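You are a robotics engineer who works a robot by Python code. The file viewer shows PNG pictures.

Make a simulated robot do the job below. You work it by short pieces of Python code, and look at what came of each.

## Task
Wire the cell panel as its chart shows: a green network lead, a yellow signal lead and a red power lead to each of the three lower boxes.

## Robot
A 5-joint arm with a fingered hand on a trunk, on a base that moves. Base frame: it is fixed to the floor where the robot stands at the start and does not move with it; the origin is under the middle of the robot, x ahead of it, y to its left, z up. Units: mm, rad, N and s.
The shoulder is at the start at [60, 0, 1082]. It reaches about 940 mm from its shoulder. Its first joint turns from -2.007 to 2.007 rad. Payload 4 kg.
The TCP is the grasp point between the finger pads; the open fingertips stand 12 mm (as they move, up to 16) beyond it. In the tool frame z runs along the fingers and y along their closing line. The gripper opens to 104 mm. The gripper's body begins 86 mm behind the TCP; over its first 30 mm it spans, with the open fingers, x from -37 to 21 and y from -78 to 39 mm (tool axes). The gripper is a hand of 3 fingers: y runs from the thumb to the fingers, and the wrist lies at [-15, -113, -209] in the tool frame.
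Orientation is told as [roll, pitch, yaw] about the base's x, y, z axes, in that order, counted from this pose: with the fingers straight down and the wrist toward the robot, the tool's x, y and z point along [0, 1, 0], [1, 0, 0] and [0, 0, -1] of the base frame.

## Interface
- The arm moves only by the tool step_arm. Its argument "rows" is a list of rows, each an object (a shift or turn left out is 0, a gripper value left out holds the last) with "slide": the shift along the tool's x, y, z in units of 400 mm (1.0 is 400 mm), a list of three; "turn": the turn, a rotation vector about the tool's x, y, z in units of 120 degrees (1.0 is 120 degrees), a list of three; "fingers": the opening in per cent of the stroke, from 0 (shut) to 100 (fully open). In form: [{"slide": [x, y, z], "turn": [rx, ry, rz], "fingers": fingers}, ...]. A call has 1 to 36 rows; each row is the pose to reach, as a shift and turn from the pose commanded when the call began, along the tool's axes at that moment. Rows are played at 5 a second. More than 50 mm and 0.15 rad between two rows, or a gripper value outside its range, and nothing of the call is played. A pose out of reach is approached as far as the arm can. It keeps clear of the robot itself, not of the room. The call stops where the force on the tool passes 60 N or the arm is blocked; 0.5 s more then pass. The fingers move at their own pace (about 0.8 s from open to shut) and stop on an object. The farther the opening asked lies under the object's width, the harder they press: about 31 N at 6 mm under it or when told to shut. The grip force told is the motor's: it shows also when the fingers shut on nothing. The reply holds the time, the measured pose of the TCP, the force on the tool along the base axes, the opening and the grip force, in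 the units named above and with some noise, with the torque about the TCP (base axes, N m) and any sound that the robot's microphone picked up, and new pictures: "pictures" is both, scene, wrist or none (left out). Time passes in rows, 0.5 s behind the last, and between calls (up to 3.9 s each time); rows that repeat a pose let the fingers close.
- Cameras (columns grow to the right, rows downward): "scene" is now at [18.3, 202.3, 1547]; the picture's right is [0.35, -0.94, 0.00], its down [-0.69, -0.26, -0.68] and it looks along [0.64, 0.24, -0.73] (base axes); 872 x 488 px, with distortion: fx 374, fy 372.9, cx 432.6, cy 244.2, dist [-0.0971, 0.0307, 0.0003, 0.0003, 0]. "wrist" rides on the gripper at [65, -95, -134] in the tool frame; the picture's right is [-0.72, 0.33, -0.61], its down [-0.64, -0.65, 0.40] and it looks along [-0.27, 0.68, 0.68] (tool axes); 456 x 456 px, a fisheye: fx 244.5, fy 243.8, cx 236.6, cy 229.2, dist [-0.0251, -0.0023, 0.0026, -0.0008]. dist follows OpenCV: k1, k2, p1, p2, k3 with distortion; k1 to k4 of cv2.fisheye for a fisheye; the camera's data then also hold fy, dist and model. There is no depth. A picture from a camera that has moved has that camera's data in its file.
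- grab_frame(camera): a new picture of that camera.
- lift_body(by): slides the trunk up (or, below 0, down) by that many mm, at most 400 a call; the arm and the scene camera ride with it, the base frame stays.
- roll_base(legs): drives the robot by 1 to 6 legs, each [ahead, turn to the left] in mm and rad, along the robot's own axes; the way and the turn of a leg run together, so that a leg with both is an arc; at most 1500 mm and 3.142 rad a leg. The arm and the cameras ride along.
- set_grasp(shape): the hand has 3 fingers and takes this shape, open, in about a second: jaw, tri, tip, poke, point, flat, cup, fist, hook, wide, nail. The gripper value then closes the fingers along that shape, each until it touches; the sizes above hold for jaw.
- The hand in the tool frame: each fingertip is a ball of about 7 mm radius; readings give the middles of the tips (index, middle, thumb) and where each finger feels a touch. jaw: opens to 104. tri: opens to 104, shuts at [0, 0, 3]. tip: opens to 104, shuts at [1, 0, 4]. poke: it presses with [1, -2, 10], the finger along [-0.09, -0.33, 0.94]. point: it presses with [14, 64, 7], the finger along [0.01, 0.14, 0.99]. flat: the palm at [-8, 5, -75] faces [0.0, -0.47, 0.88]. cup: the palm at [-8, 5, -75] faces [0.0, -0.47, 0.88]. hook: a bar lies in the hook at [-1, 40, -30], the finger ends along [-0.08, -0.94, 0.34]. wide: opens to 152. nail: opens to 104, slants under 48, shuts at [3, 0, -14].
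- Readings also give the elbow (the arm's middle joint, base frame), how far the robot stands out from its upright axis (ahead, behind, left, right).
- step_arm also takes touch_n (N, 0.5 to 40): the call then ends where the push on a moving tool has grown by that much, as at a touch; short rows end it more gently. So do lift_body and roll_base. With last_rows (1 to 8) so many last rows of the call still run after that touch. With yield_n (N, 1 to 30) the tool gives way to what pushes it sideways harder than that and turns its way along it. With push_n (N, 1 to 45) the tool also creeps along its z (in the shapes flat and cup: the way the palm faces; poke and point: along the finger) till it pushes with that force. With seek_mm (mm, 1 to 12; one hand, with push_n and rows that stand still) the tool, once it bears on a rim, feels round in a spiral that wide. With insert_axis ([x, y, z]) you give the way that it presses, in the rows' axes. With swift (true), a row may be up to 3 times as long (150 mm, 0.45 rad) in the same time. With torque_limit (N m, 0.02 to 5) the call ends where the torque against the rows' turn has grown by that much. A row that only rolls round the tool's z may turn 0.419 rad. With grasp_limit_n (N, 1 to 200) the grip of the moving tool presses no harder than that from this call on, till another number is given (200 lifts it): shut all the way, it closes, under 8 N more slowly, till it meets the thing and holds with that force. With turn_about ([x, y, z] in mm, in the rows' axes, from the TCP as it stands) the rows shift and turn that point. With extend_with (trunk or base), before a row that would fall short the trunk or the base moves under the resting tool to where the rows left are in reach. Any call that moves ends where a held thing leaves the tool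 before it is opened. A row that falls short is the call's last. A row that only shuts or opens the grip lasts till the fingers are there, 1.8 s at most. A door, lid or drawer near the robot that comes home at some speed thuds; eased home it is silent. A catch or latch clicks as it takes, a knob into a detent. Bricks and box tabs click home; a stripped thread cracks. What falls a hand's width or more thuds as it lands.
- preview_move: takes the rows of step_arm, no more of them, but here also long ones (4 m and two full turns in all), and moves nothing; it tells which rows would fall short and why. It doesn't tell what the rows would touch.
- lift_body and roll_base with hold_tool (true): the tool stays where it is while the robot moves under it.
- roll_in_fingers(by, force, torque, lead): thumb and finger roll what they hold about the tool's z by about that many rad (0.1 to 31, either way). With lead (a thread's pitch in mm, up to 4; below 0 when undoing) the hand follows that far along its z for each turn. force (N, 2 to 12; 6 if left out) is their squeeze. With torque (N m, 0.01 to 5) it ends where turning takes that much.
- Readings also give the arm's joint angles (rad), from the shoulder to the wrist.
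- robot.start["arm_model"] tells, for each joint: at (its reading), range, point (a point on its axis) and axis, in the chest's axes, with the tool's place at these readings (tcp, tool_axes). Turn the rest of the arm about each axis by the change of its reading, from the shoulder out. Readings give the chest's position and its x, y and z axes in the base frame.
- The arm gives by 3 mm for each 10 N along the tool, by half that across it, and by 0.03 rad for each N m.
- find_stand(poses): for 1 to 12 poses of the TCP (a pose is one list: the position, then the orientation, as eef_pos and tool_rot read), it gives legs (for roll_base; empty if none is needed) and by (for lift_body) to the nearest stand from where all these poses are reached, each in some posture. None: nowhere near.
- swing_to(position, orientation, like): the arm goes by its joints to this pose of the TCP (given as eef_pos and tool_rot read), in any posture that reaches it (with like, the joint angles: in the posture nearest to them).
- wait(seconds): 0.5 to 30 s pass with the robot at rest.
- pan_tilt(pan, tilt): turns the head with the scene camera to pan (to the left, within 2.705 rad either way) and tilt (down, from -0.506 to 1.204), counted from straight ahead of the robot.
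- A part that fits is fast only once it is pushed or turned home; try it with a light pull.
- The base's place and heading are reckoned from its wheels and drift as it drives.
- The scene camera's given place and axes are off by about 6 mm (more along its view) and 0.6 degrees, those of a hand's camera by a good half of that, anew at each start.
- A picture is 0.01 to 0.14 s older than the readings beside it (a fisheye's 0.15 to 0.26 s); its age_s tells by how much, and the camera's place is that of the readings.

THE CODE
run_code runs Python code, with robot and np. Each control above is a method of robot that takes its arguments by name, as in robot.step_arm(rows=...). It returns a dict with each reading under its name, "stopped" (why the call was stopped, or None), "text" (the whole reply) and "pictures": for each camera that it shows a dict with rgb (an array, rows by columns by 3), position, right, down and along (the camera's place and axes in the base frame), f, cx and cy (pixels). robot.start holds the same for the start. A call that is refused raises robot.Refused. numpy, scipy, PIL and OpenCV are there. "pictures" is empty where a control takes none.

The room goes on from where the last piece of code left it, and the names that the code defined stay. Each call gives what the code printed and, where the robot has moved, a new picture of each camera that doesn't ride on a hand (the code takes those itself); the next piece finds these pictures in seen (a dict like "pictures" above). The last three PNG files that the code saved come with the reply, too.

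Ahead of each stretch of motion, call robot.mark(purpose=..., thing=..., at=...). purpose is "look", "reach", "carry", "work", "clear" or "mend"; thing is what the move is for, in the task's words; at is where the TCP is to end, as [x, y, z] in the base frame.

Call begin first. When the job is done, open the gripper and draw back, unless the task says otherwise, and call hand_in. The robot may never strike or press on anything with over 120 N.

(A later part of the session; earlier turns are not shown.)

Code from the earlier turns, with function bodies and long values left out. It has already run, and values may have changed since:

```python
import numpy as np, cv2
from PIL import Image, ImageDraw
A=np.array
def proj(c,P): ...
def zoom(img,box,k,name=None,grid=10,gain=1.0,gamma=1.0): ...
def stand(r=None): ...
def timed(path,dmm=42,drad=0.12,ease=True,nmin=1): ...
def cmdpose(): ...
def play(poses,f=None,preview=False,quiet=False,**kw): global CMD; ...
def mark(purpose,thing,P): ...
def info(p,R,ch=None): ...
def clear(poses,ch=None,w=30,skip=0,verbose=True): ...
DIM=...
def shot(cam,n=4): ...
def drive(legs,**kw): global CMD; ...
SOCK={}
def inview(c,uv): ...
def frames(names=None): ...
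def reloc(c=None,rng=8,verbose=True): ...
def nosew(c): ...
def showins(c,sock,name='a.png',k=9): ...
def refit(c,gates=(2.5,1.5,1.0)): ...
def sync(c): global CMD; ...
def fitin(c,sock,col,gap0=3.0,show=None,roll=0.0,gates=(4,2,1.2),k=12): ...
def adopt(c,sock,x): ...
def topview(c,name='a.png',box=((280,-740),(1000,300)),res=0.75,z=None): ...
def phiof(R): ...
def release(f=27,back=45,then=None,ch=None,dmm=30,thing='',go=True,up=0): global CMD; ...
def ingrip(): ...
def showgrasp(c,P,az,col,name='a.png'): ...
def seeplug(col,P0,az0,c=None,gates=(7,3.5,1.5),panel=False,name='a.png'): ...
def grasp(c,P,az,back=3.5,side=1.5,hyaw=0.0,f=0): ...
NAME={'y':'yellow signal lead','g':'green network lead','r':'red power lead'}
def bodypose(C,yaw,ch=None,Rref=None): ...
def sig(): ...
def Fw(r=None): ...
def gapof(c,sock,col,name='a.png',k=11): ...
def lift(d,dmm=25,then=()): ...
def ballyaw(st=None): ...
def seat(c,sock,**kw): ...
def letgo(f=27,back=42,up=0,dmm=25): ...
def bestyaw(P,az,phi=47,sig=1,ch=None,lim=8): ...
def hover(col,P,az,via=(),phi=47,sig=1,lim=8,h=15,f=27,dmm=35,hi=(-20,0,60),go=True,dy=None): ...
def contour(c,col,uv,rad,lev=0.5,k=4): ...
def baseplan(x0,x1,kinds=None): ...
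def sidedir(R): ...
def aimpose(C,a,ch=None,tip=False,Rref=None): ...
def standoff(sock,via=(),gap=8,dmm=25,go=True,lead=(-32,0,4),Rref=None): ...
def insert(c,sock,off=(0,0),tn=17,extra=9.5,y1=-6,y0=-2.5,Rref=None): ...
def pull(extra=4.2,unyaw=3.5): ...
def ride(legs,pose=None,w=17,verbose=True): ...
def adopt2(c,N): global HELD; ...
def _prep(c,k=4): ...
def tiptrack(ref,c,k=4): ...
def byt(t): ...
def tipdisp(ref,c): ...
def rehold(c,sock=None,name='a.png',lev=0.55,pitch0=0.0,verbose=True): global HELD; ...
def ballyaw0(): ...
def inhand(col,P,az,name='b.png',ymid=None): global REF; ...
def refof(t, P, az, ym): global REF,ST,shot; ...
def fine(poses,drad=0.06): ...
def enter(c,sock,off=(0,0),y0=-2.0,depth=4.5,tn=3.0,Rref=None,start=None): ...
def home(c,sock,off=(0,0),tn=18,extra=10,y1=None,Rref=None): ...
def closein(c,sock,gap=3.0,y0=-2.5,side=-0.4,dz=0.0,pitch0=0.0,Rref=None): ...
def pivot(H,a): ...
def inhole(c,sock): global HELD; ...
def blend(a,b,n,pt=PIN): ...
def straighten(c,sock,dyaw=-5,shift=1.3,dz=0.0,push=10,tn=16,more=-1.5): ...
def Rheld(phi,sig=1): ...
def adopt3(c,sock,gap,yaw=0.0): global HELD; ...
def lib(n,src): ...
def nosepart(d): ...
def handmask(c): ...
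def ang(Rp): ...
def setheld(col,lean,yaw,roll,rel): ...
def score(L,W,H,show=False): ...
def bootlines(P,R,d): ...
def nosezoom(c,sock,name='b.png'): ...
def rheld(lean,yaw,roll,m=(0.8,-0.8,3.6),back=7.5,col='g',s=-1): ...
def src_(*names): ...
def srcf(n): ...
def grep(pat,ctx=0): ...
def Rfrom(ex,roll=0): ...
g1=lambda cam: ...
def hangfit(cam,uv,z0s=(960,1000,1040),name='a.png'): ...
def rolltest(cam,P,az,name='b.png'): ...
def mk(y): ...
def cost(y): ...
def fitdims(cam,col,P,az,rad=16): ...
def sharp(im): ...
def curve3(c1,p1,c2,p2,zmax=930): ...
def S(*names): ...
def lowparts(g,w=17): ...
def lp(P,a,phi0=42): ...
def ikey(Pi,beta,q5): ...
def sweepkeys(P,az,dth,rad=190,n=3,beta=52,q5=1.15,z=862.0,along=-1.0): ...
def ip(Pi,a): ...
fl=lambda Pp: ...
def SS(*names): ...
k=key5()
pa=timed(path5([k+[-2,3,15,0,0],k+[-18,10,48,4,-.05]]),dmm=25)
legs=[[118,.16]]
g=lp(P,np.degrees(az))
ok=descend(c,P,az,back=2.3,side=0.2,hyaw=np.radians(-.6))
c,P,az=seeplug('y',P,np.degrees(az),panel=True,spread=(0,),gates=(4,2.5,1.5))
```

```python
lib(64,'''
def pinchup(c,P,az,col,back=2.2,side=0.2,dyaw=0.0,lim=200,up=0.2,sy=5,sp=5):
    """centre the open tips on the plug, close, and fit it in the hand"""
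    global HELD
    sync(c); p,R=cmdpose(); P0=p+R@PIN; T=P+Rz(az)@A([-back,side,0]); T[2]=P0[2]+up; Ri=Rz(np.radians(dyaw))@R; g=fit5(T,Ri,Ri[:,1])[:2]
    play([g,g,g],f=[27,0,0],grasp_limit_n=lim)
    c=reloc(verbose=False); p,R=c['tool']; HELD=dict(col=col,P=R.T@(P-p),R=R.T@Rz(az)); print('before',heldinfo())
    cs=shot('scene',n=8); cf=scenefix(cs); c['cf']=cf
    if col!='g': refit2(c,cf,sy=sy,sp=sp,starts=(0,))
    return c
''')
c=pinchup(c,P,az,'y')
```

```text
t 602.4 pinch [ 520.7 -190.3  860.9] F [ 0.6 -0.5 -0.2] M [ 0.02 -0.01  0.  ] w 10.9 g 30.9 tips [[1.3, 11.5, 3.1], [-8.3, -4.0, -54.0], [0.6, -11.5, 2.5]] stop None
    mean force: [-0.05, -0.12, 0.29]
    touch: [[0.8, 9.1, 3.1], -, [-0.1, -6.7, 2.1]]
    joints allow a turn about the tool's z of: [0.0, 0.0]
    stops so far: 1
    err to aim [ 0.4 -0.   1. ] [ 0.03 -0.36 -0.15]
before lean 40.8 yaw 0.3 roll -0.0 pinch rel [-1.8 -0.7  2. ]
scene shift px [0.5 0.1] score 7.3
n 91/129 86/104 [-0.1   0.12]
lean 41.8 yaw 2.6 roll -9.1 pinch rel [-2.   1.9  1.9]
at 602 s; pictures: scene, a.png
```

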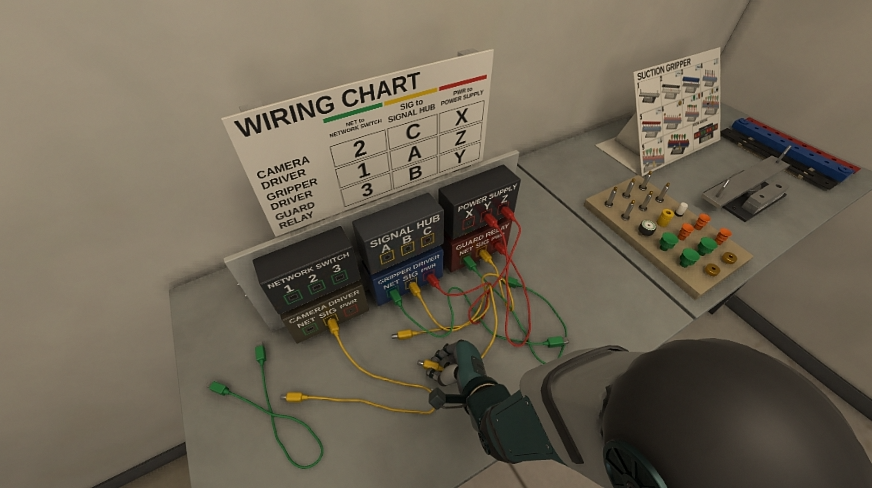

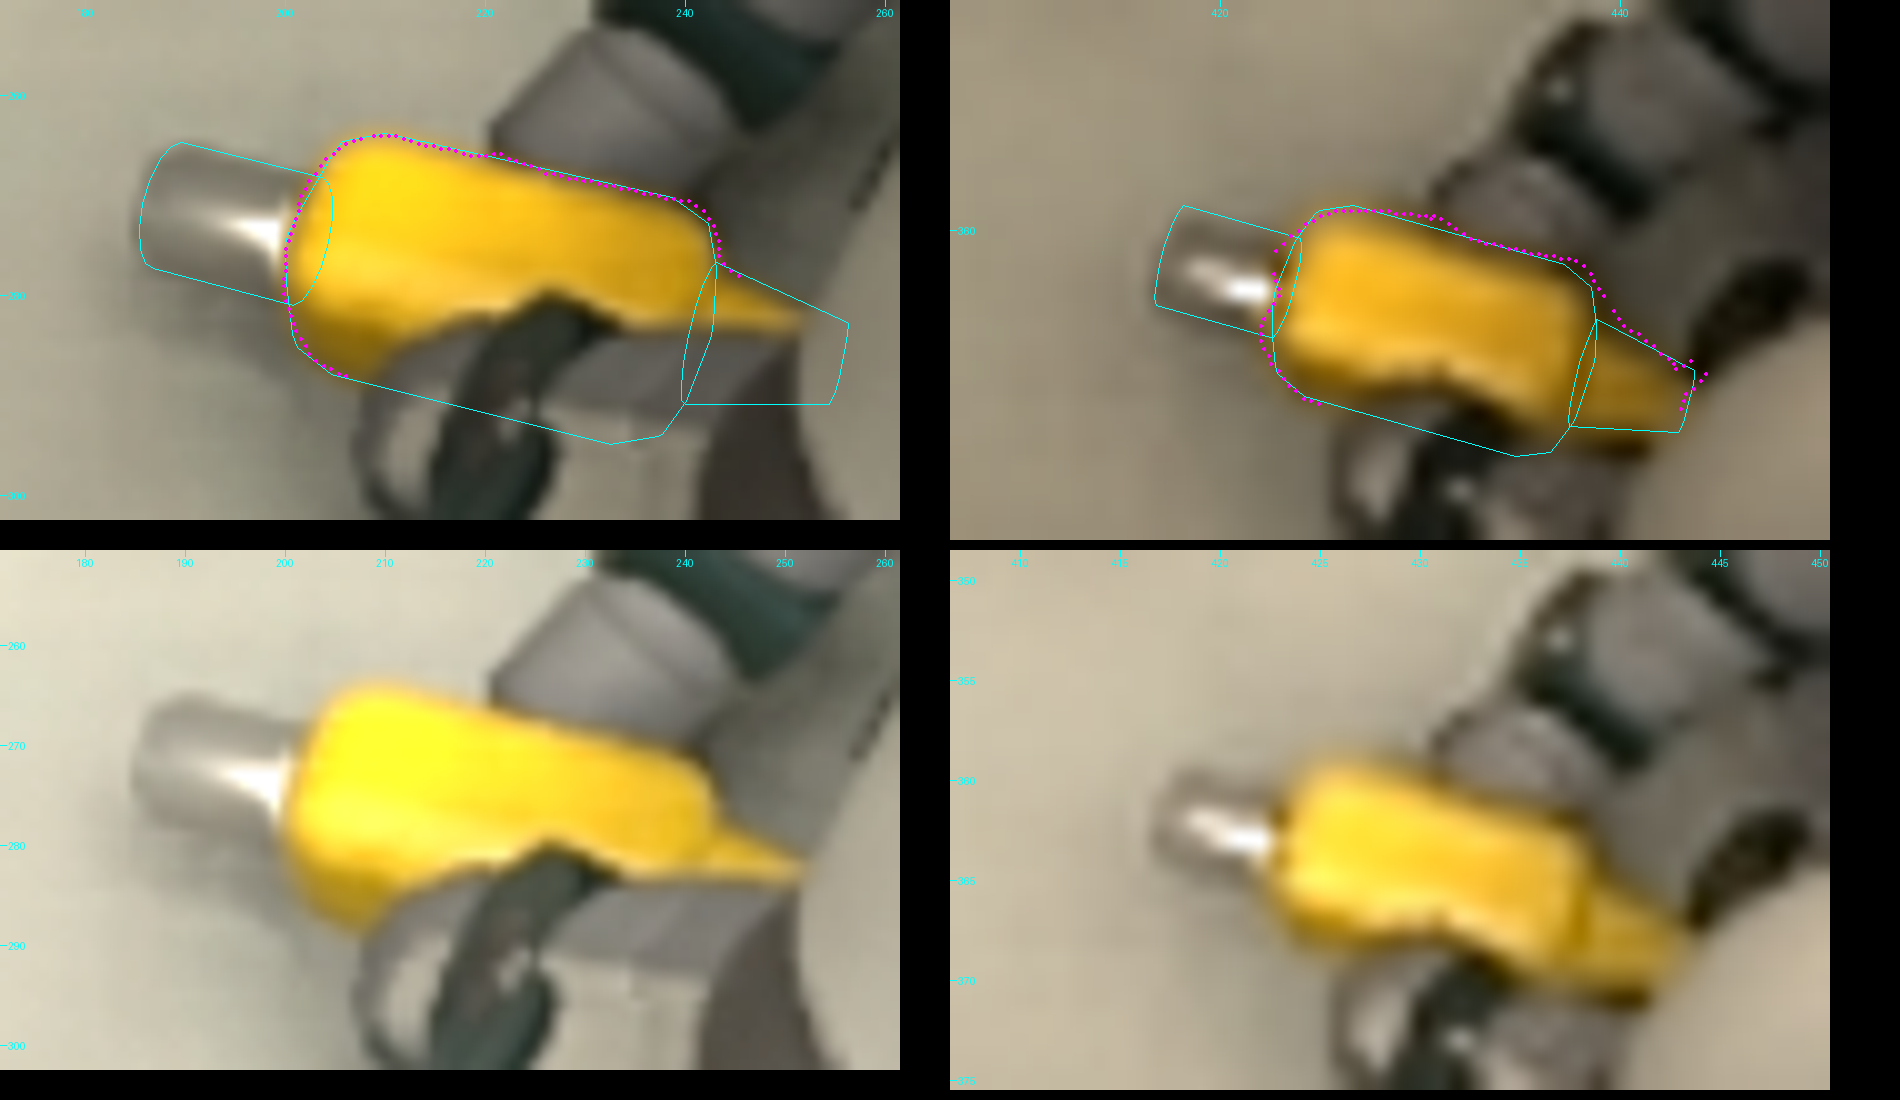

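```python
sync(c); k=key5(); print(k.round(2))
keys=[k+[0,0,16,0,0],(532,-194,945,42,1.3)]
pa=tosock('A',keys,gap=7,yaw=-1,lead=(-36,-2,-2),dmm=28,go=False)
mark('carry',NAME['y'],pa[-1][0]); r=play(pa,f=0)
c=see2('A',n=12,sy=2.5,sp=3); print(Fw())
```

```text
[ 521.18 -190.71  860.16   37.21    0.96]
clear {'table': (12.1, 0, 1), 'boxes': (23.1, 12, 1)} qmargin 0.13 reach 0.716
13 rows; roll 52.5 [ 655.58 -193.54 1009.9    60.26    1.99]
t 605.5 pinch [ 654.4 -194.9 1010.6] F [-0.7 -1.  -0.1] M [0.01 0.   0.01] w 10.9 g 31.1 tips [[1.3, 11.5, 3.1], [-8.9, -2.9, -58.4], [1.4, -11.9, 2.5]] stop None
    touch: [[0.6, 9.4, 3.4], -, [1.3, -7.5, 1.2]]
    joints allow a turn about the tool's z of: [0.0, 0.0]
    stops so far: 1
    err to aim [-1.2 -1.3  0.7] [-0.06 -0.37 -0.01]
scene shift px [0.5 0.6] score 5.9
n 85/153 44/175 [-0.38 -0.09]
A nose [-8.6 -1.2 -1.5] yaw,pitch,roll [-0.9 -2.5 57.6] | lean 42.7 yaw 1.0 roll -14.4 pinch rel [-2.4  1.6  1.2]
[-0.697 -0.982 -0.1  ]
at 605 s; pictures: scene, a.png
```

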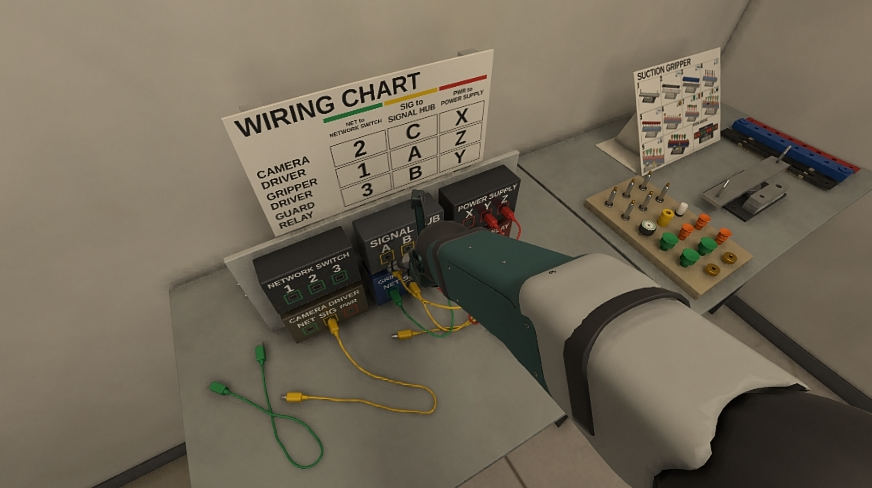

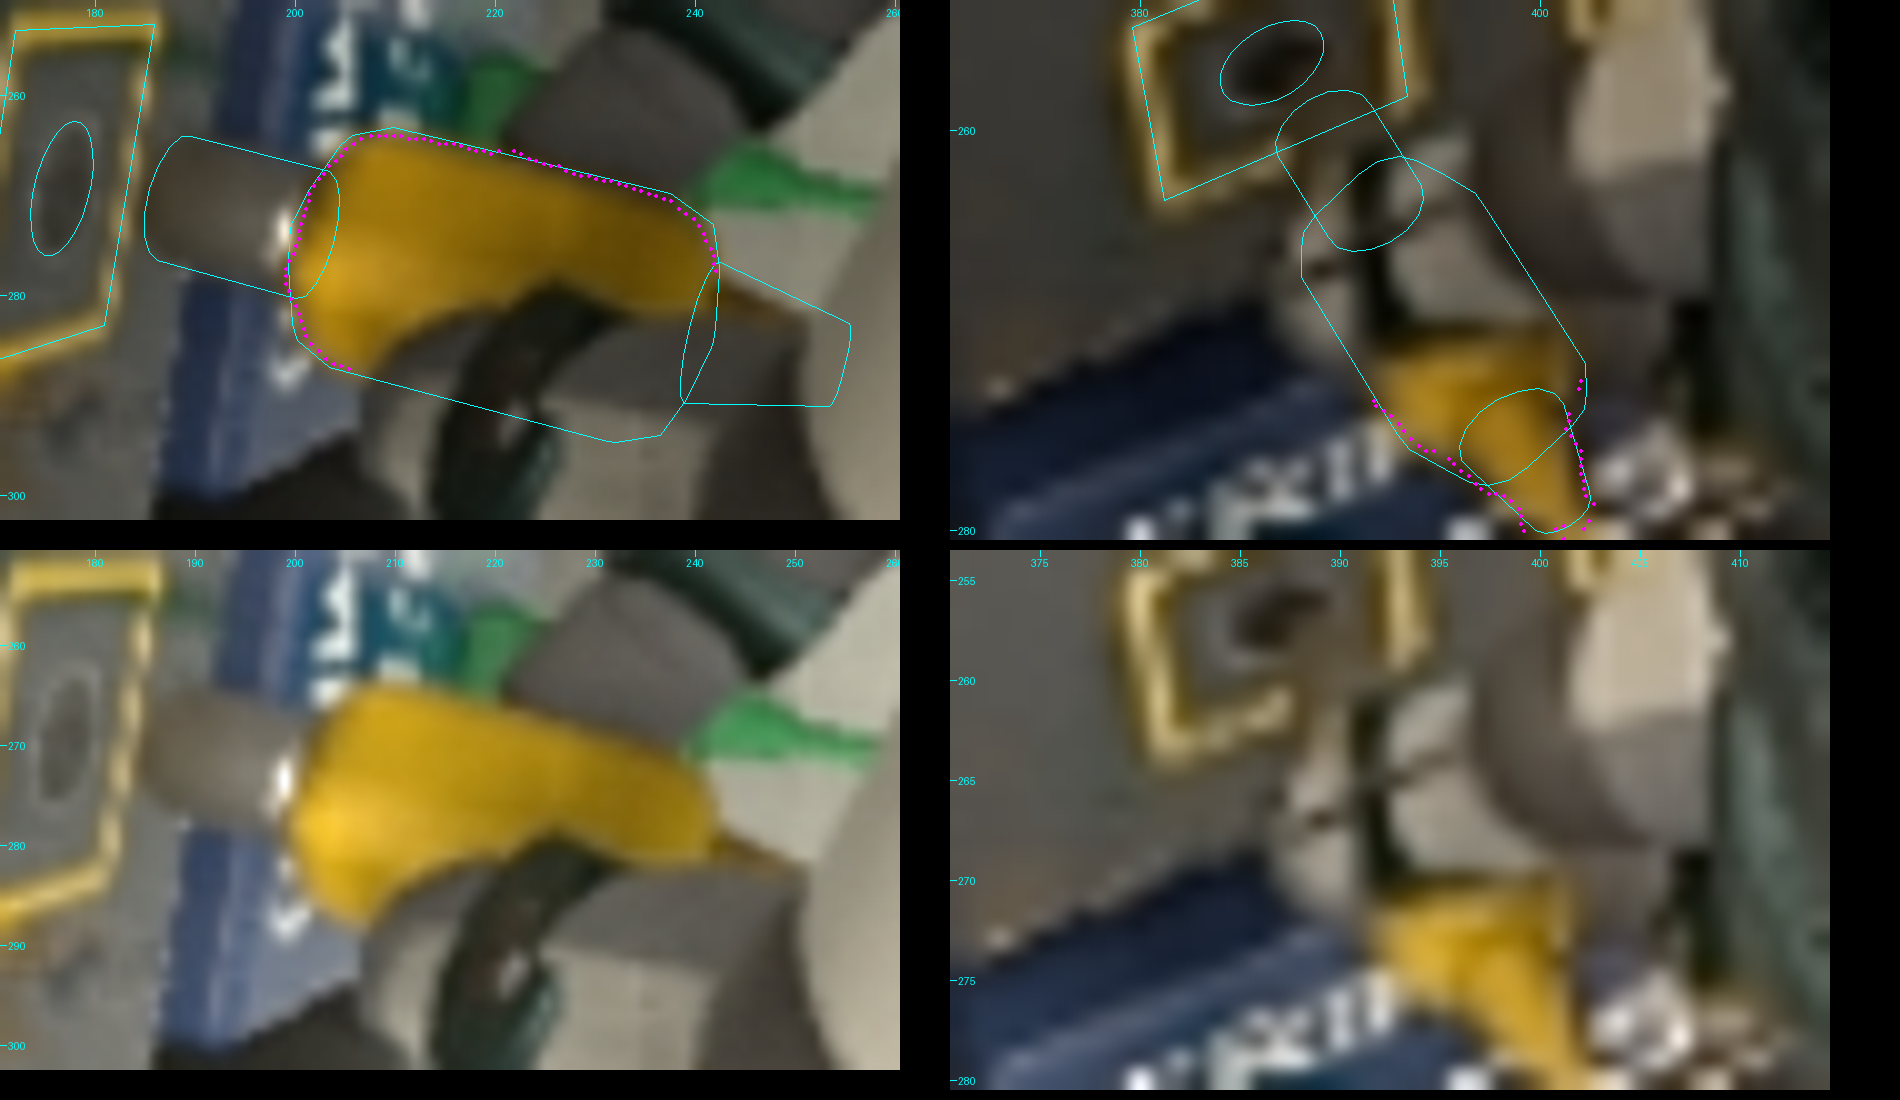

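```python
r=square(c,'A',gap=2.8,yaw=-1.1,pitch=-.8,off=(0,-.3))
c=see2('A',n=12,sy=2,sp=2.5,starts=(0,)); print(Fw())
```

```text
clear {'boxes': (19.8, 1, 1)} qmargin 0.62 reach 0.713
2 rows; roll 57.6 hand turns [-0.  -1.7 -0.2]
t 606.3 pinch [ 658.4 -193.  1012.1] F [0.3 0.2 0. ] M [-0.03 -0.03  0.02] w 10.9 g 31.2 tips [[1.3, 11.5, 3.1], [-8.9, -2.9, -58.4], [1.4, -11.9, 2.5]] stop None
    touch: [[1.0, 8.9, 2.7], -, [1.1, -7.2, 2.0]]
    joints allow a turn about the tool's z of: [0.0, 0.0]
    stops so far: 1
    err to aim [-0.9  0.2  3.1] [ 0.12 -0.36 -0.31]
scene shift px [0.4 0.4] score 5.8
n 86/184 51/147 [-0.44 -0.04]
A nose [-2.3 -0.4  2. ] yaw,pitch,roll [-1.9  0.7 66.2] | lean 41.2 yaw 1.6 roll -22.7 pinch rel [-2.5  1.5  1. ]
[0.27  0.165 0.   ]
at 606 s; pictures: scene, a.png
```

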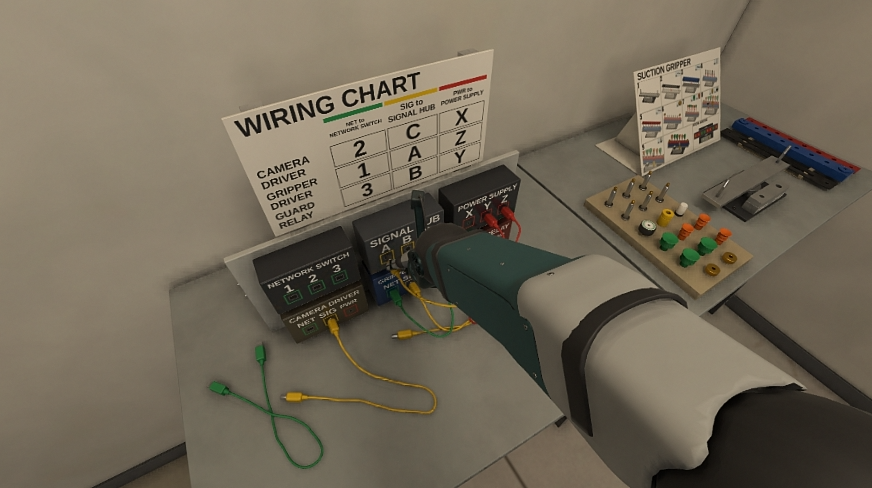

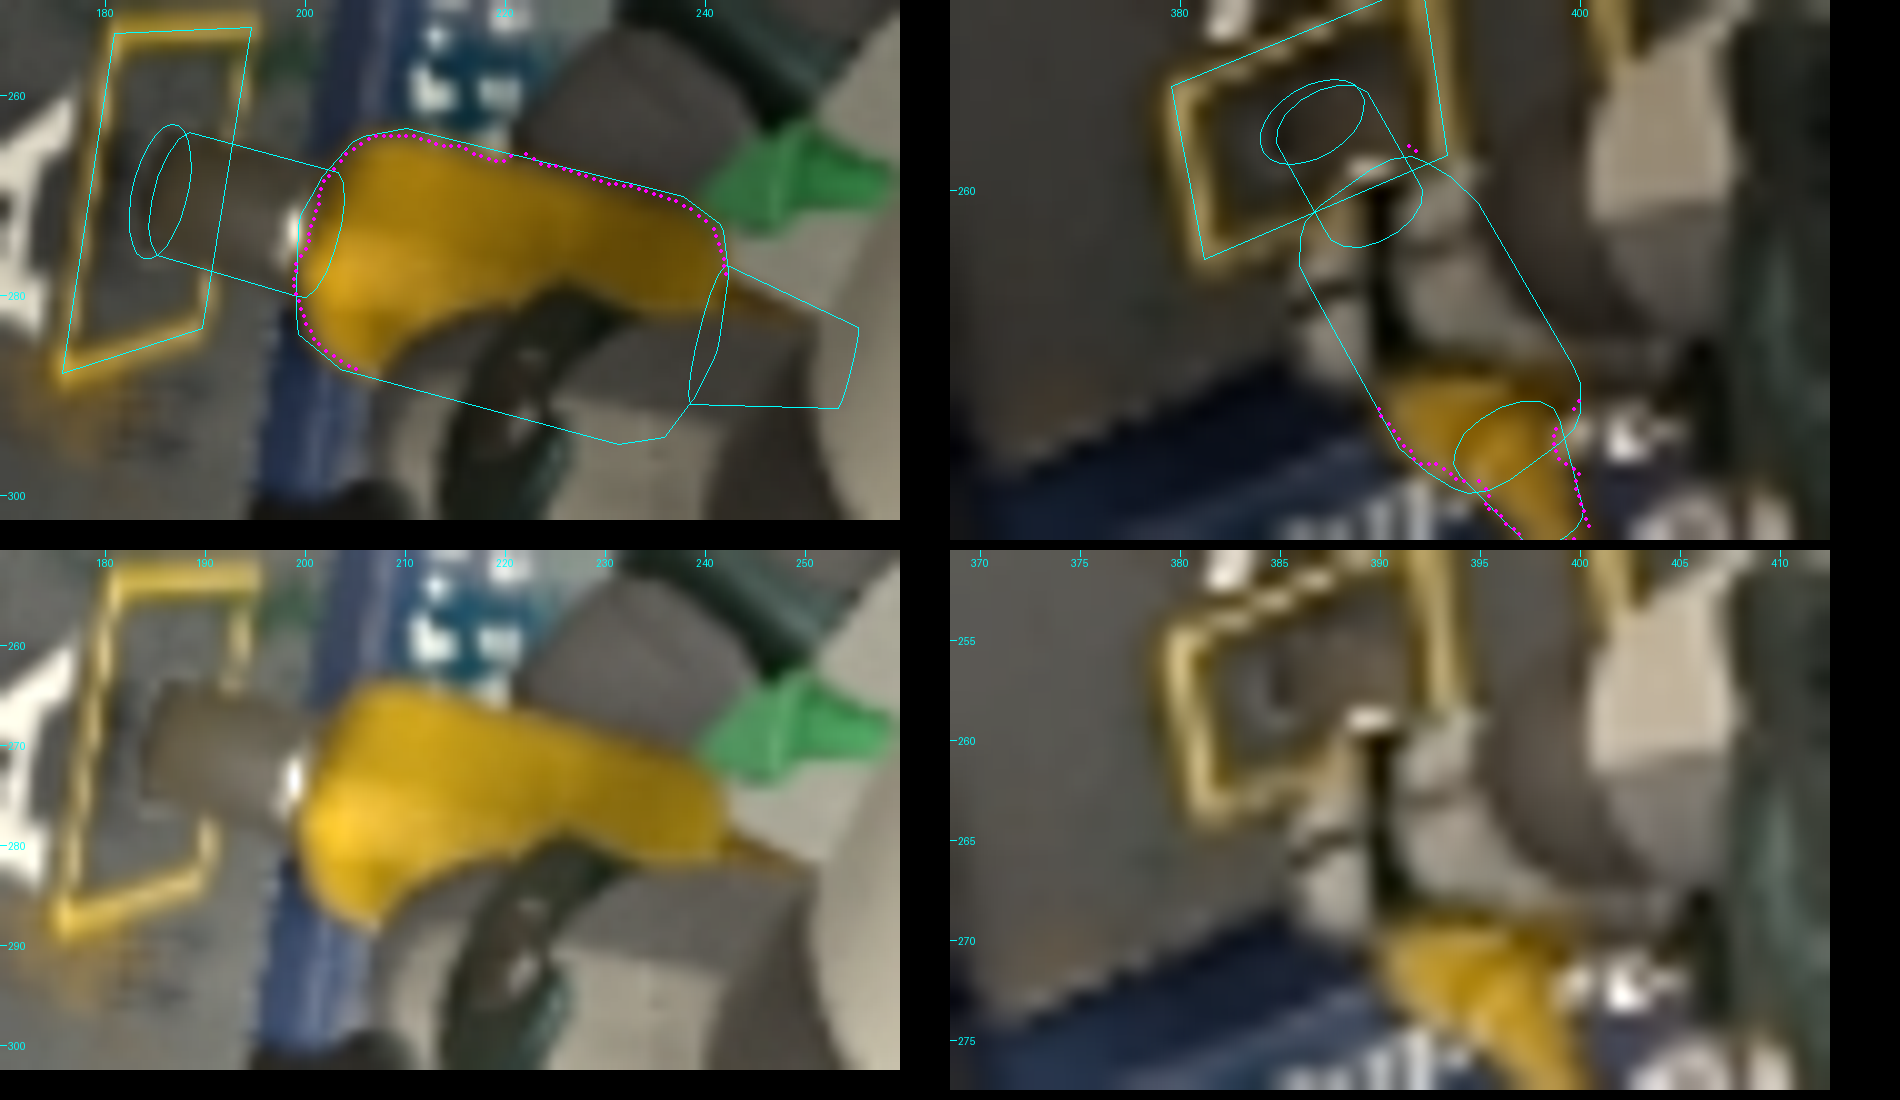

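```python
mark('work',NAME['y'],cmdpose()[0]+[14,0,0])
nudge(c,[(.2,.3,-1.2,0),(.7,.45,-1.7,0)]+[(x,.45,-1.7,0) for x in np.arange(1.6,10.5,.95)],tn=4,hold=0)
c=see2('A',n=12,sy=2,sp=2.5,starts=(0,)); print(Fw())
```

```text
hand turns [-0.  0. -0.]
t 608.3 pinch [ 662.7 -191.9 1008.5] F [-2.1  0.2 -0.1] M [0.02 0.01 0.01] w 10.9 g 31.2 tips [[1.3, 11.5, 3.1], [-8.9, -2.9, -58.4], [1.4, -11.9, 2.5]] stop stopped in row 8: the force on the tool changed by as much as was asked; the commanded pose now lies on the row's line, as far along as the tool got
    touch: [[0.7, 8.6, 2.3], -, [1.5, -6.9, 2.1]]
    joints allow a turn about the tool's z of: [0.0, 0.0]
    stops so far: 1
    stopped in row 8: the force on the tool changed by as much as was asked; the commanded pose now lies on the row's line, as far along as the tool got
    err to aim [-7.1  0.9 -0.2] [ 0.07 -0.32 -0.22]
scene shift px [0.5 0.8] score 5.4
n 87/167 51/150 [-0.4 -0.1]
A nose [0.4 0.2 0.2] yaw,pitch,roll [-2.1  0.7 66. ] | lean 41.0 yaw 1.4 roll -22.6 pinch rel [-2.2  1.6  1.1]
[-2.074  0.174 -0.1  ]
at 608 s; pictures: scene, a.png
```

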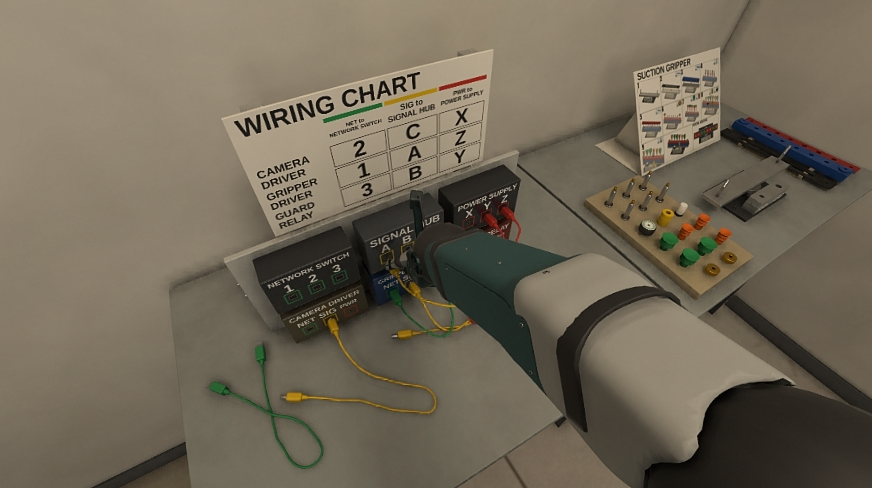

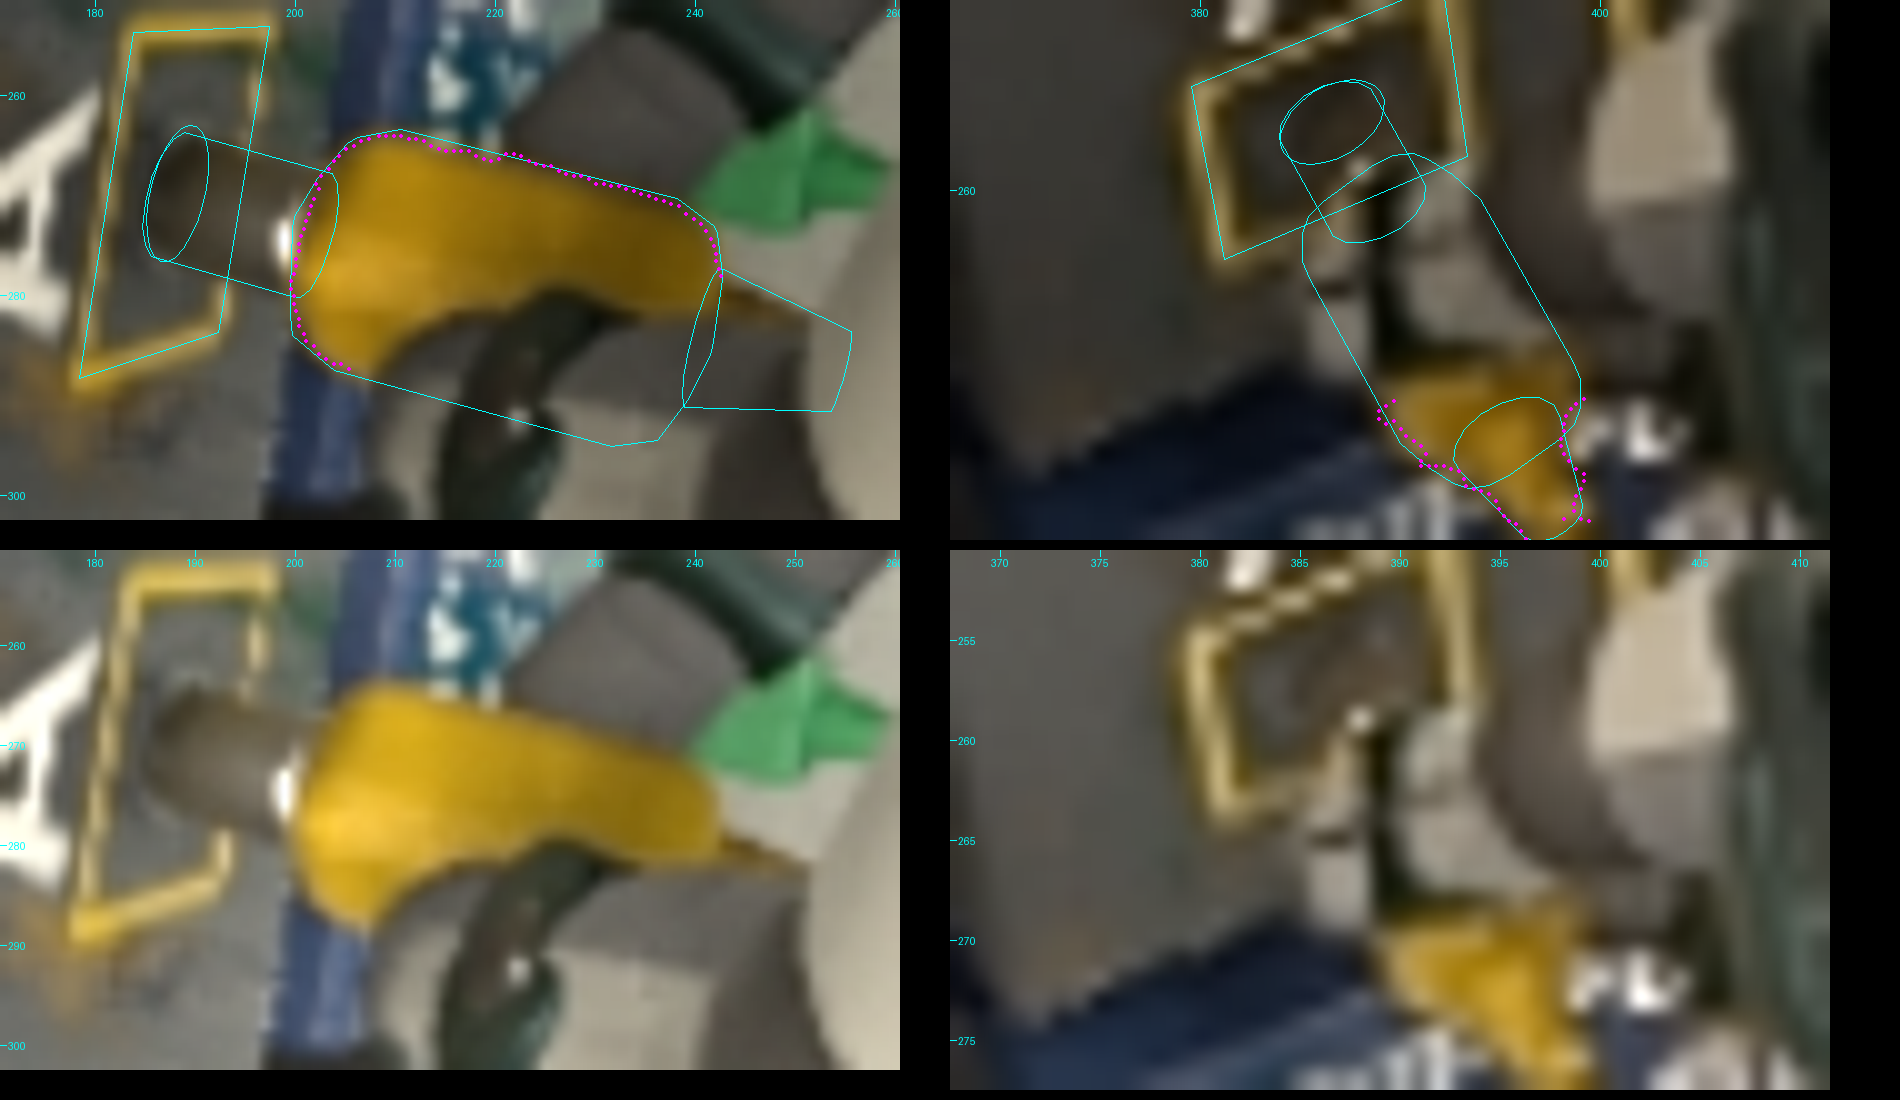

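```python
nudge(c,[(-.9,-.3,-.3,0),(-.7,-.65,-.75,0)]+[(x,-.65,-.75,0) for x in np.arange(.2,8.5,.9)],tn=5,hold=0)
c=see2('A',n=12,sy=2,sp=2.5,starts=(0,)); print(Fw())
```

```text
hand turns [-0.  0. -0.]
t 609.9 pinch [ 661.8 -193.9 1008.4] F [-1.6  0.1 -0.7] M [ 0.02 -0.03  0.01] w 10.9 g 31.1 tips [[1.3, 11.5, 3.1], [-8.9, -2.9, -58.4], [1.4, -11.9, 2.5]] stop stopped in row 6: the force on the tool changed by as much as was asked; the commanded pose now lies on the row's line, as far along as the tool got
    touch: [[1.3, 8.8, 2.8], -, [1.0, -7.1, 2.1]]
    joints allow a turn about the tool's z of: [0.0, 0.0]
    stops so far: 1
    stopped in row 6: the force on the tool changed by as much as was asked; the commanded pose now lies on the row's line, as far along as the tool got
    err to aim [-9.1 -0.6  0.5] [-0.   -0.28 -0.19]
scene shift px [0.6 0.7] score 5.5
n 87/171 51/146 [-0.37 -0.12]
A nose [ 0.5 -0.6 -0.2] yaw,pitch,roll [-2.2  1.3 65.4] | lean 40.6 yaw 1.6 roll -22.0 pinch rel [-2.3  1.8  1.3]
[-1.639  0.071 -0.7  ]
at 610 s; pictures: scene, a.png
```

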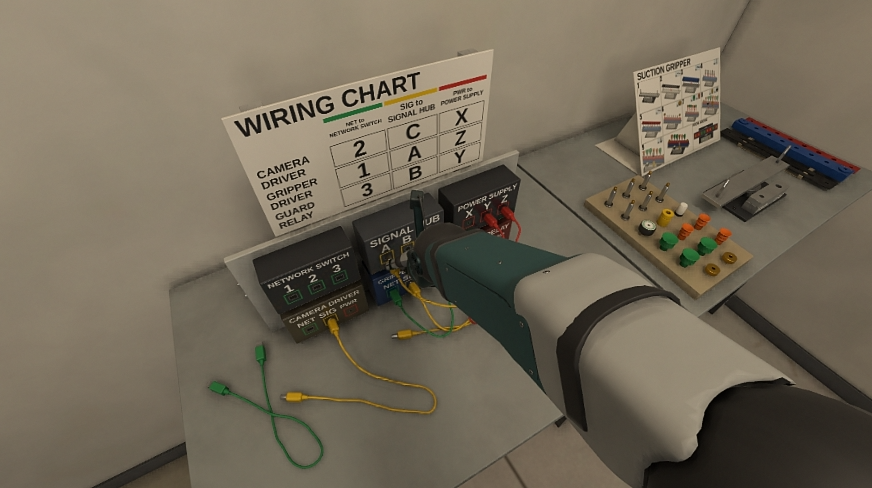

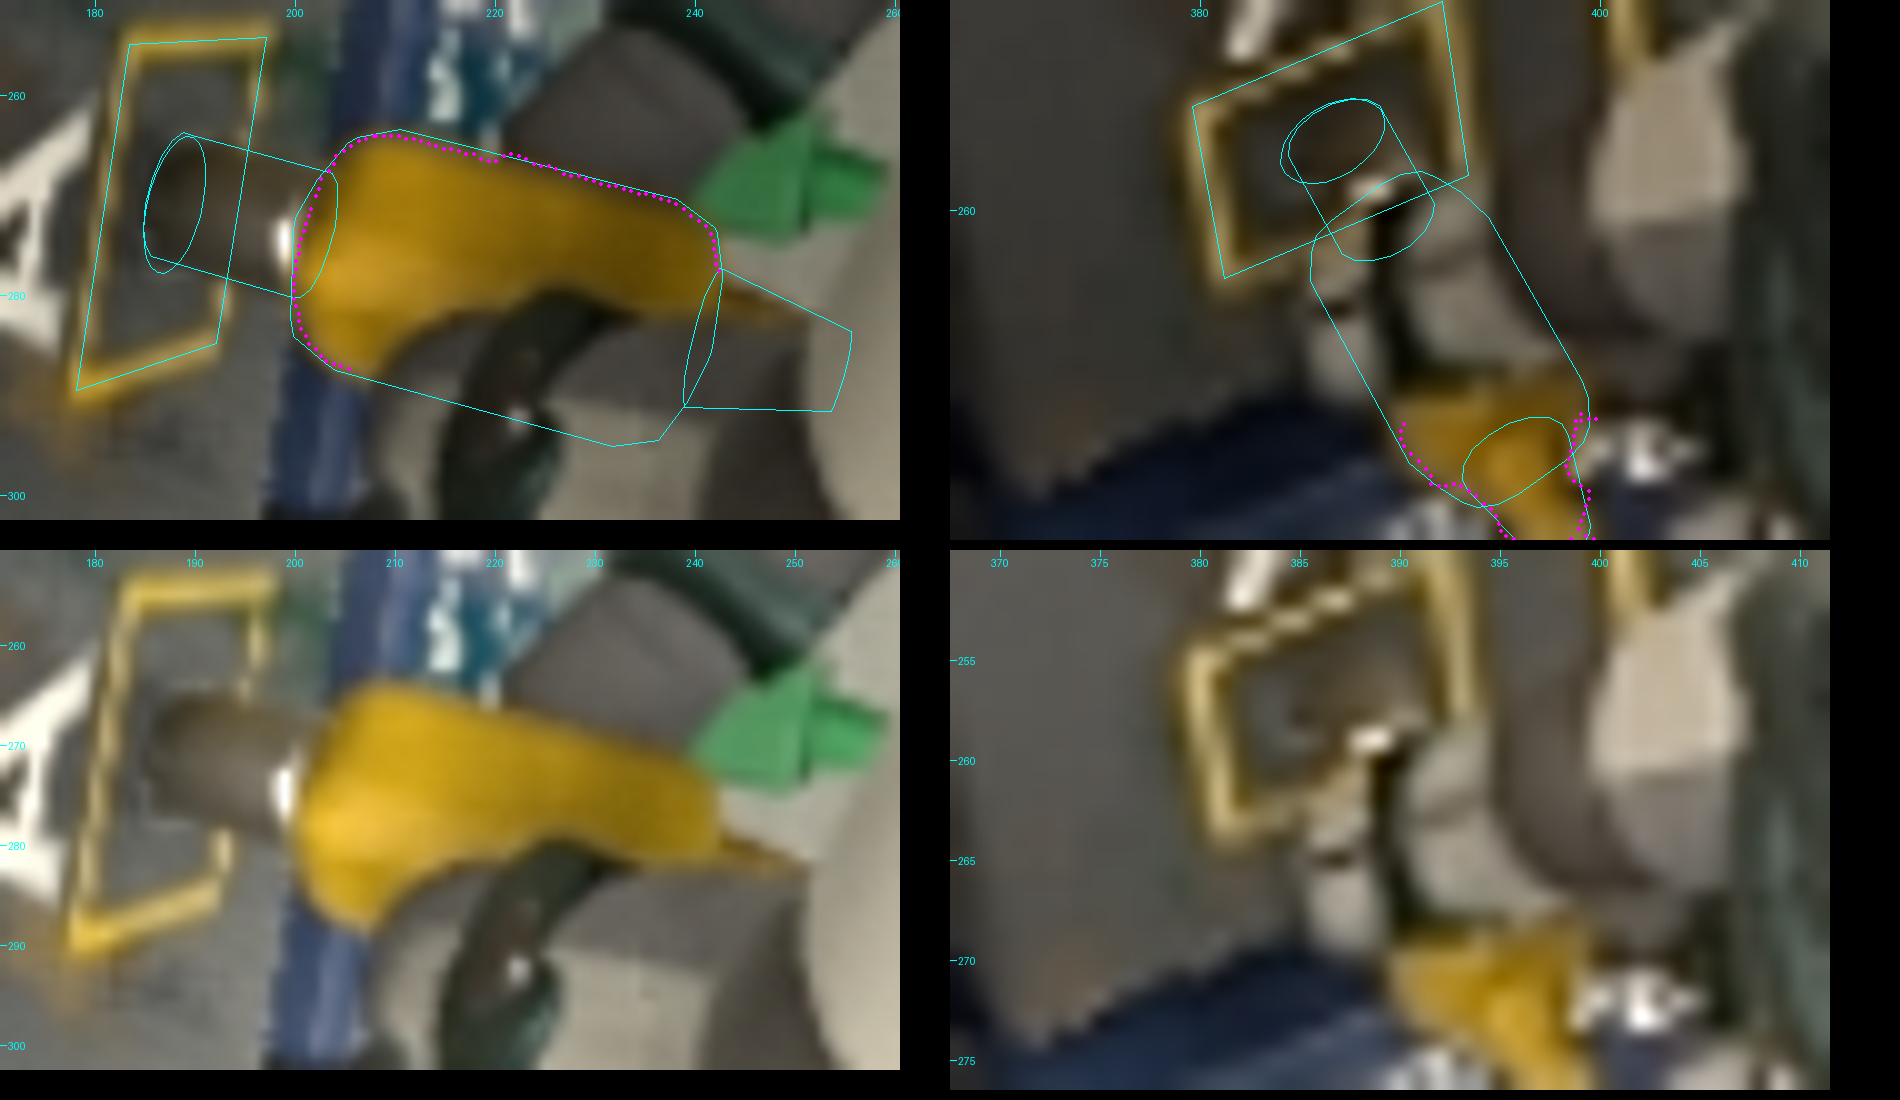

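```python
cw=shot('wrist',n=24); cs=shot('scene',n=32); cf=scenefix(cs,'A')
O=Image.new('RGB',(1900,1000)); O.paste(zoom(cw,(174,254,210,290),26,None,5,gain=2.6,gamma=1.0),(0,0)); O.paste(zoom(cf,(378,249,396,267),52,None,2,gain=3.2,gamma=1.0),(950,0)); O.save('a.png')
t=np.linspace(0,2*np.pi,13)[:-1]; 
print(proj(c['fix'],SOCK['A']+A([[0,0,0],[1,0,0],[0,1,0],[0,0,1]])).round(2)); print(proj(cf,SOCK['A']+A([[0,0,0],[1,0,0],[0,1,0],[0,0,1]])).round(2))
print(DIM['y']); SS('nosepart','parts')
```

```text
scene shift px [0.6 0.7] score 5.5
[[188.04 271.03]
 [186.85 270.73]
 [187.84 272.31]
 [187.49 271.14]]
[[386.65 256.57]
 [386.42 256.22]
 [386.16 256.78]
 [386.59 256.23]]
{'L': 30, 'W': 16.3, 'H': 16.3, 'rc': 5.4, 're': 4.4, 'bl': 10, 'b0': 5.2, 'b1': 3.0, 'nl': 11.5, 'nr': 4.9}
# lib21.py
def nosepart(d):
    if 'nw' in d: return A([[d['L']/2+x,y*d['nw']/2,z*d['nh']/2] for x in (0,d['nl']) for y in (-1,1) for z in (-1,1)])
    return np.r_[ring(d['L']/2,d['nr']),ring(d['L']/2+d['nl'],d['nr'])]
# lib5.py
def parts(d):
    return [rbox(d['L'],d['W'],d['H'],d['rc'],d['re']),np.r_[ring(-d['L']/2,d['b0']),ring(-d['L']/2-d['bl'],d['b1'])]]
at 610 s; pictures: a.png
```

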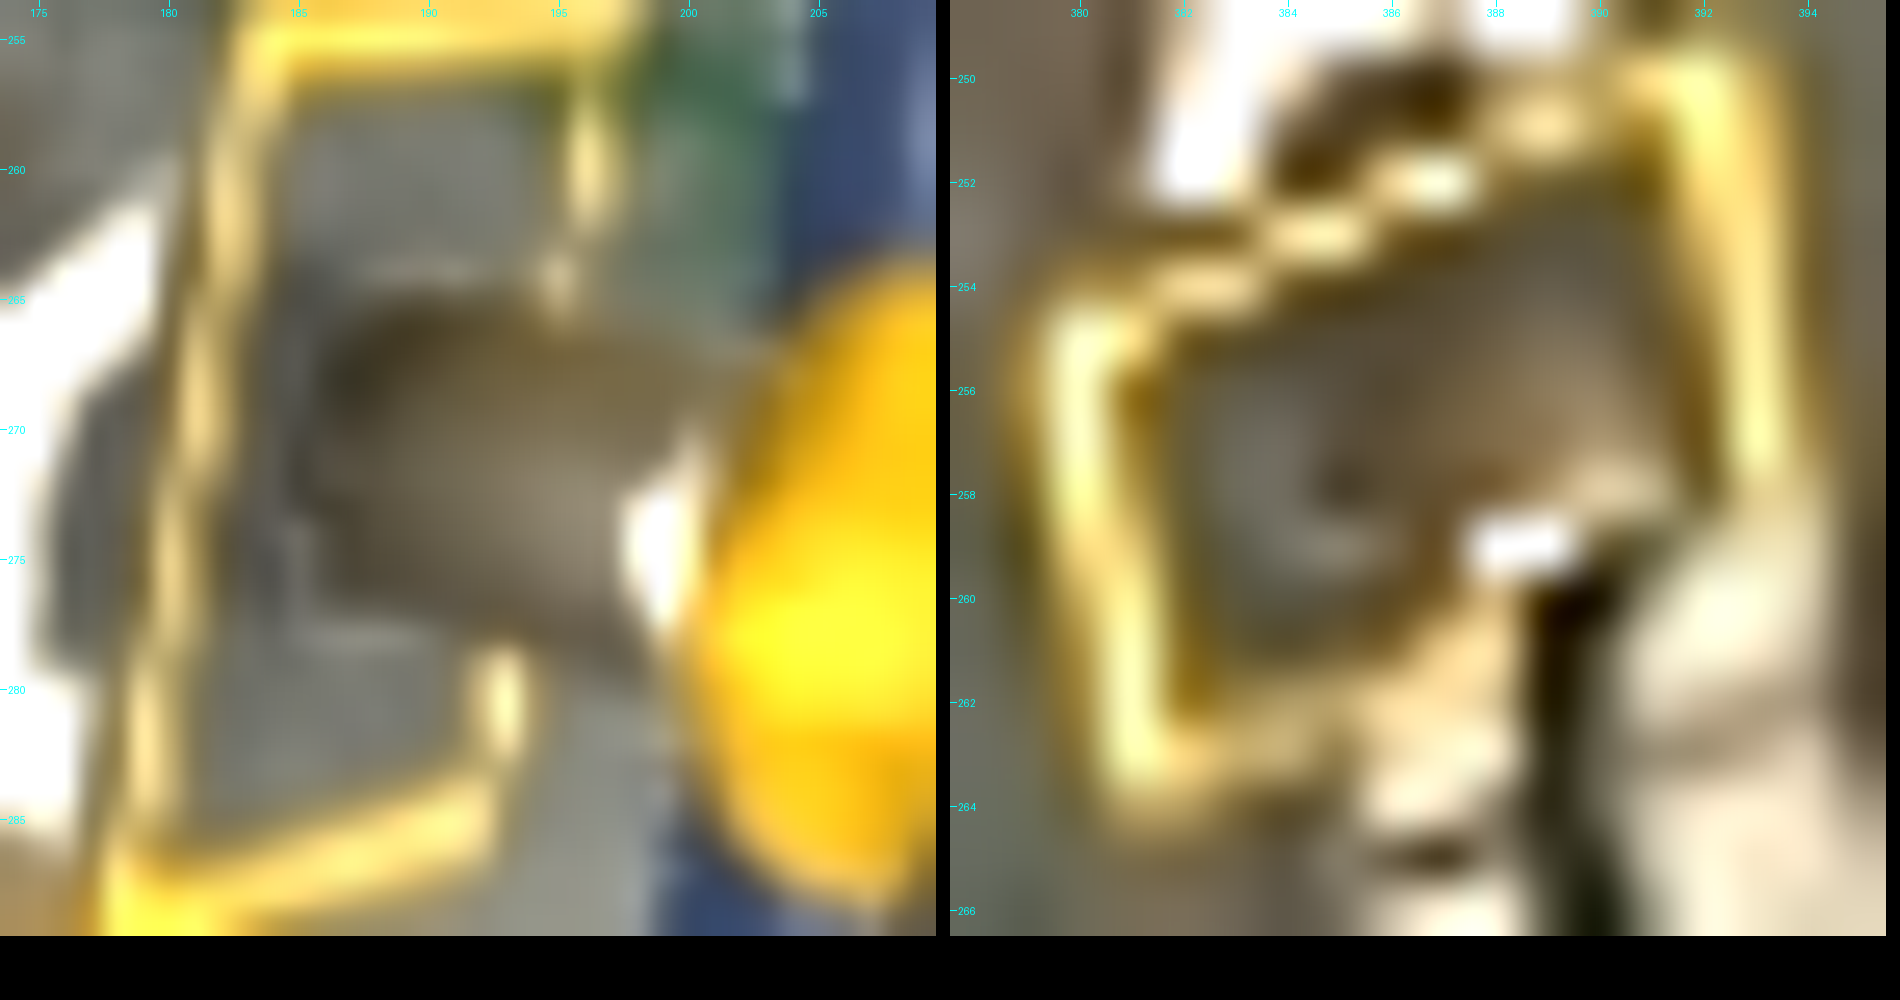

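```python
nudge(c,[(-.9,.1,-.5,0),(-.7,.25,-1.25,0)]+[(x,.25,-1.25,0) for x in np.arange(.2,8.5,.9)],tn=5,hold=0)
c=see2('A',n=12,sy=2,sp=2.5,starts=(0,)); print(Fw())
```

```text
hand turns [ 0. -0.  0.]
t 612.9 pinch [ 668.1 -192.9 1006.8] F [-2.4 -0.3 -1. ] M [-0.01 -0.01  0.02] w 10.8 g 30.7 tips [[1.3, 11.5, 3.1], [-8.9, -2.9, -58.4], [1.4, -11.9, 2.5]] stop stopped in row 12: the force on the tool changed by as much as was asked; the commanded pose now lies on the row's line, as far along as the tool got
    touch: [[1.4, 8.7, 3.1], -, [0.8, -7.3, 2.2]]
    joints allow a turn about the tool's z of: [0.0, 0.0]
    stops so far: 1
    stopped in row 12: the force on the tool changed by as much as was asked; the commanded pose now lies on the row's line, as far along as the tool got
    err to aim [-2.8  0.3 -0.3] [ 0.06 -0.15 -0.12]
scene shift px [0.3 0. ] score 5.3
n 87/119 47/171 [-0.39  0.04]
A nose [ 6.2  0.4 -1.2] yaw,pitch,roll [-1.1 -0.1 57.6] | lean 42.2 yaw 1.5 roll -14.1 pinch rel [-2.2  1.4  1.3]
[-2.383 -0.347 -1.   ]
at 613 s; pictures: scene, a.png
```

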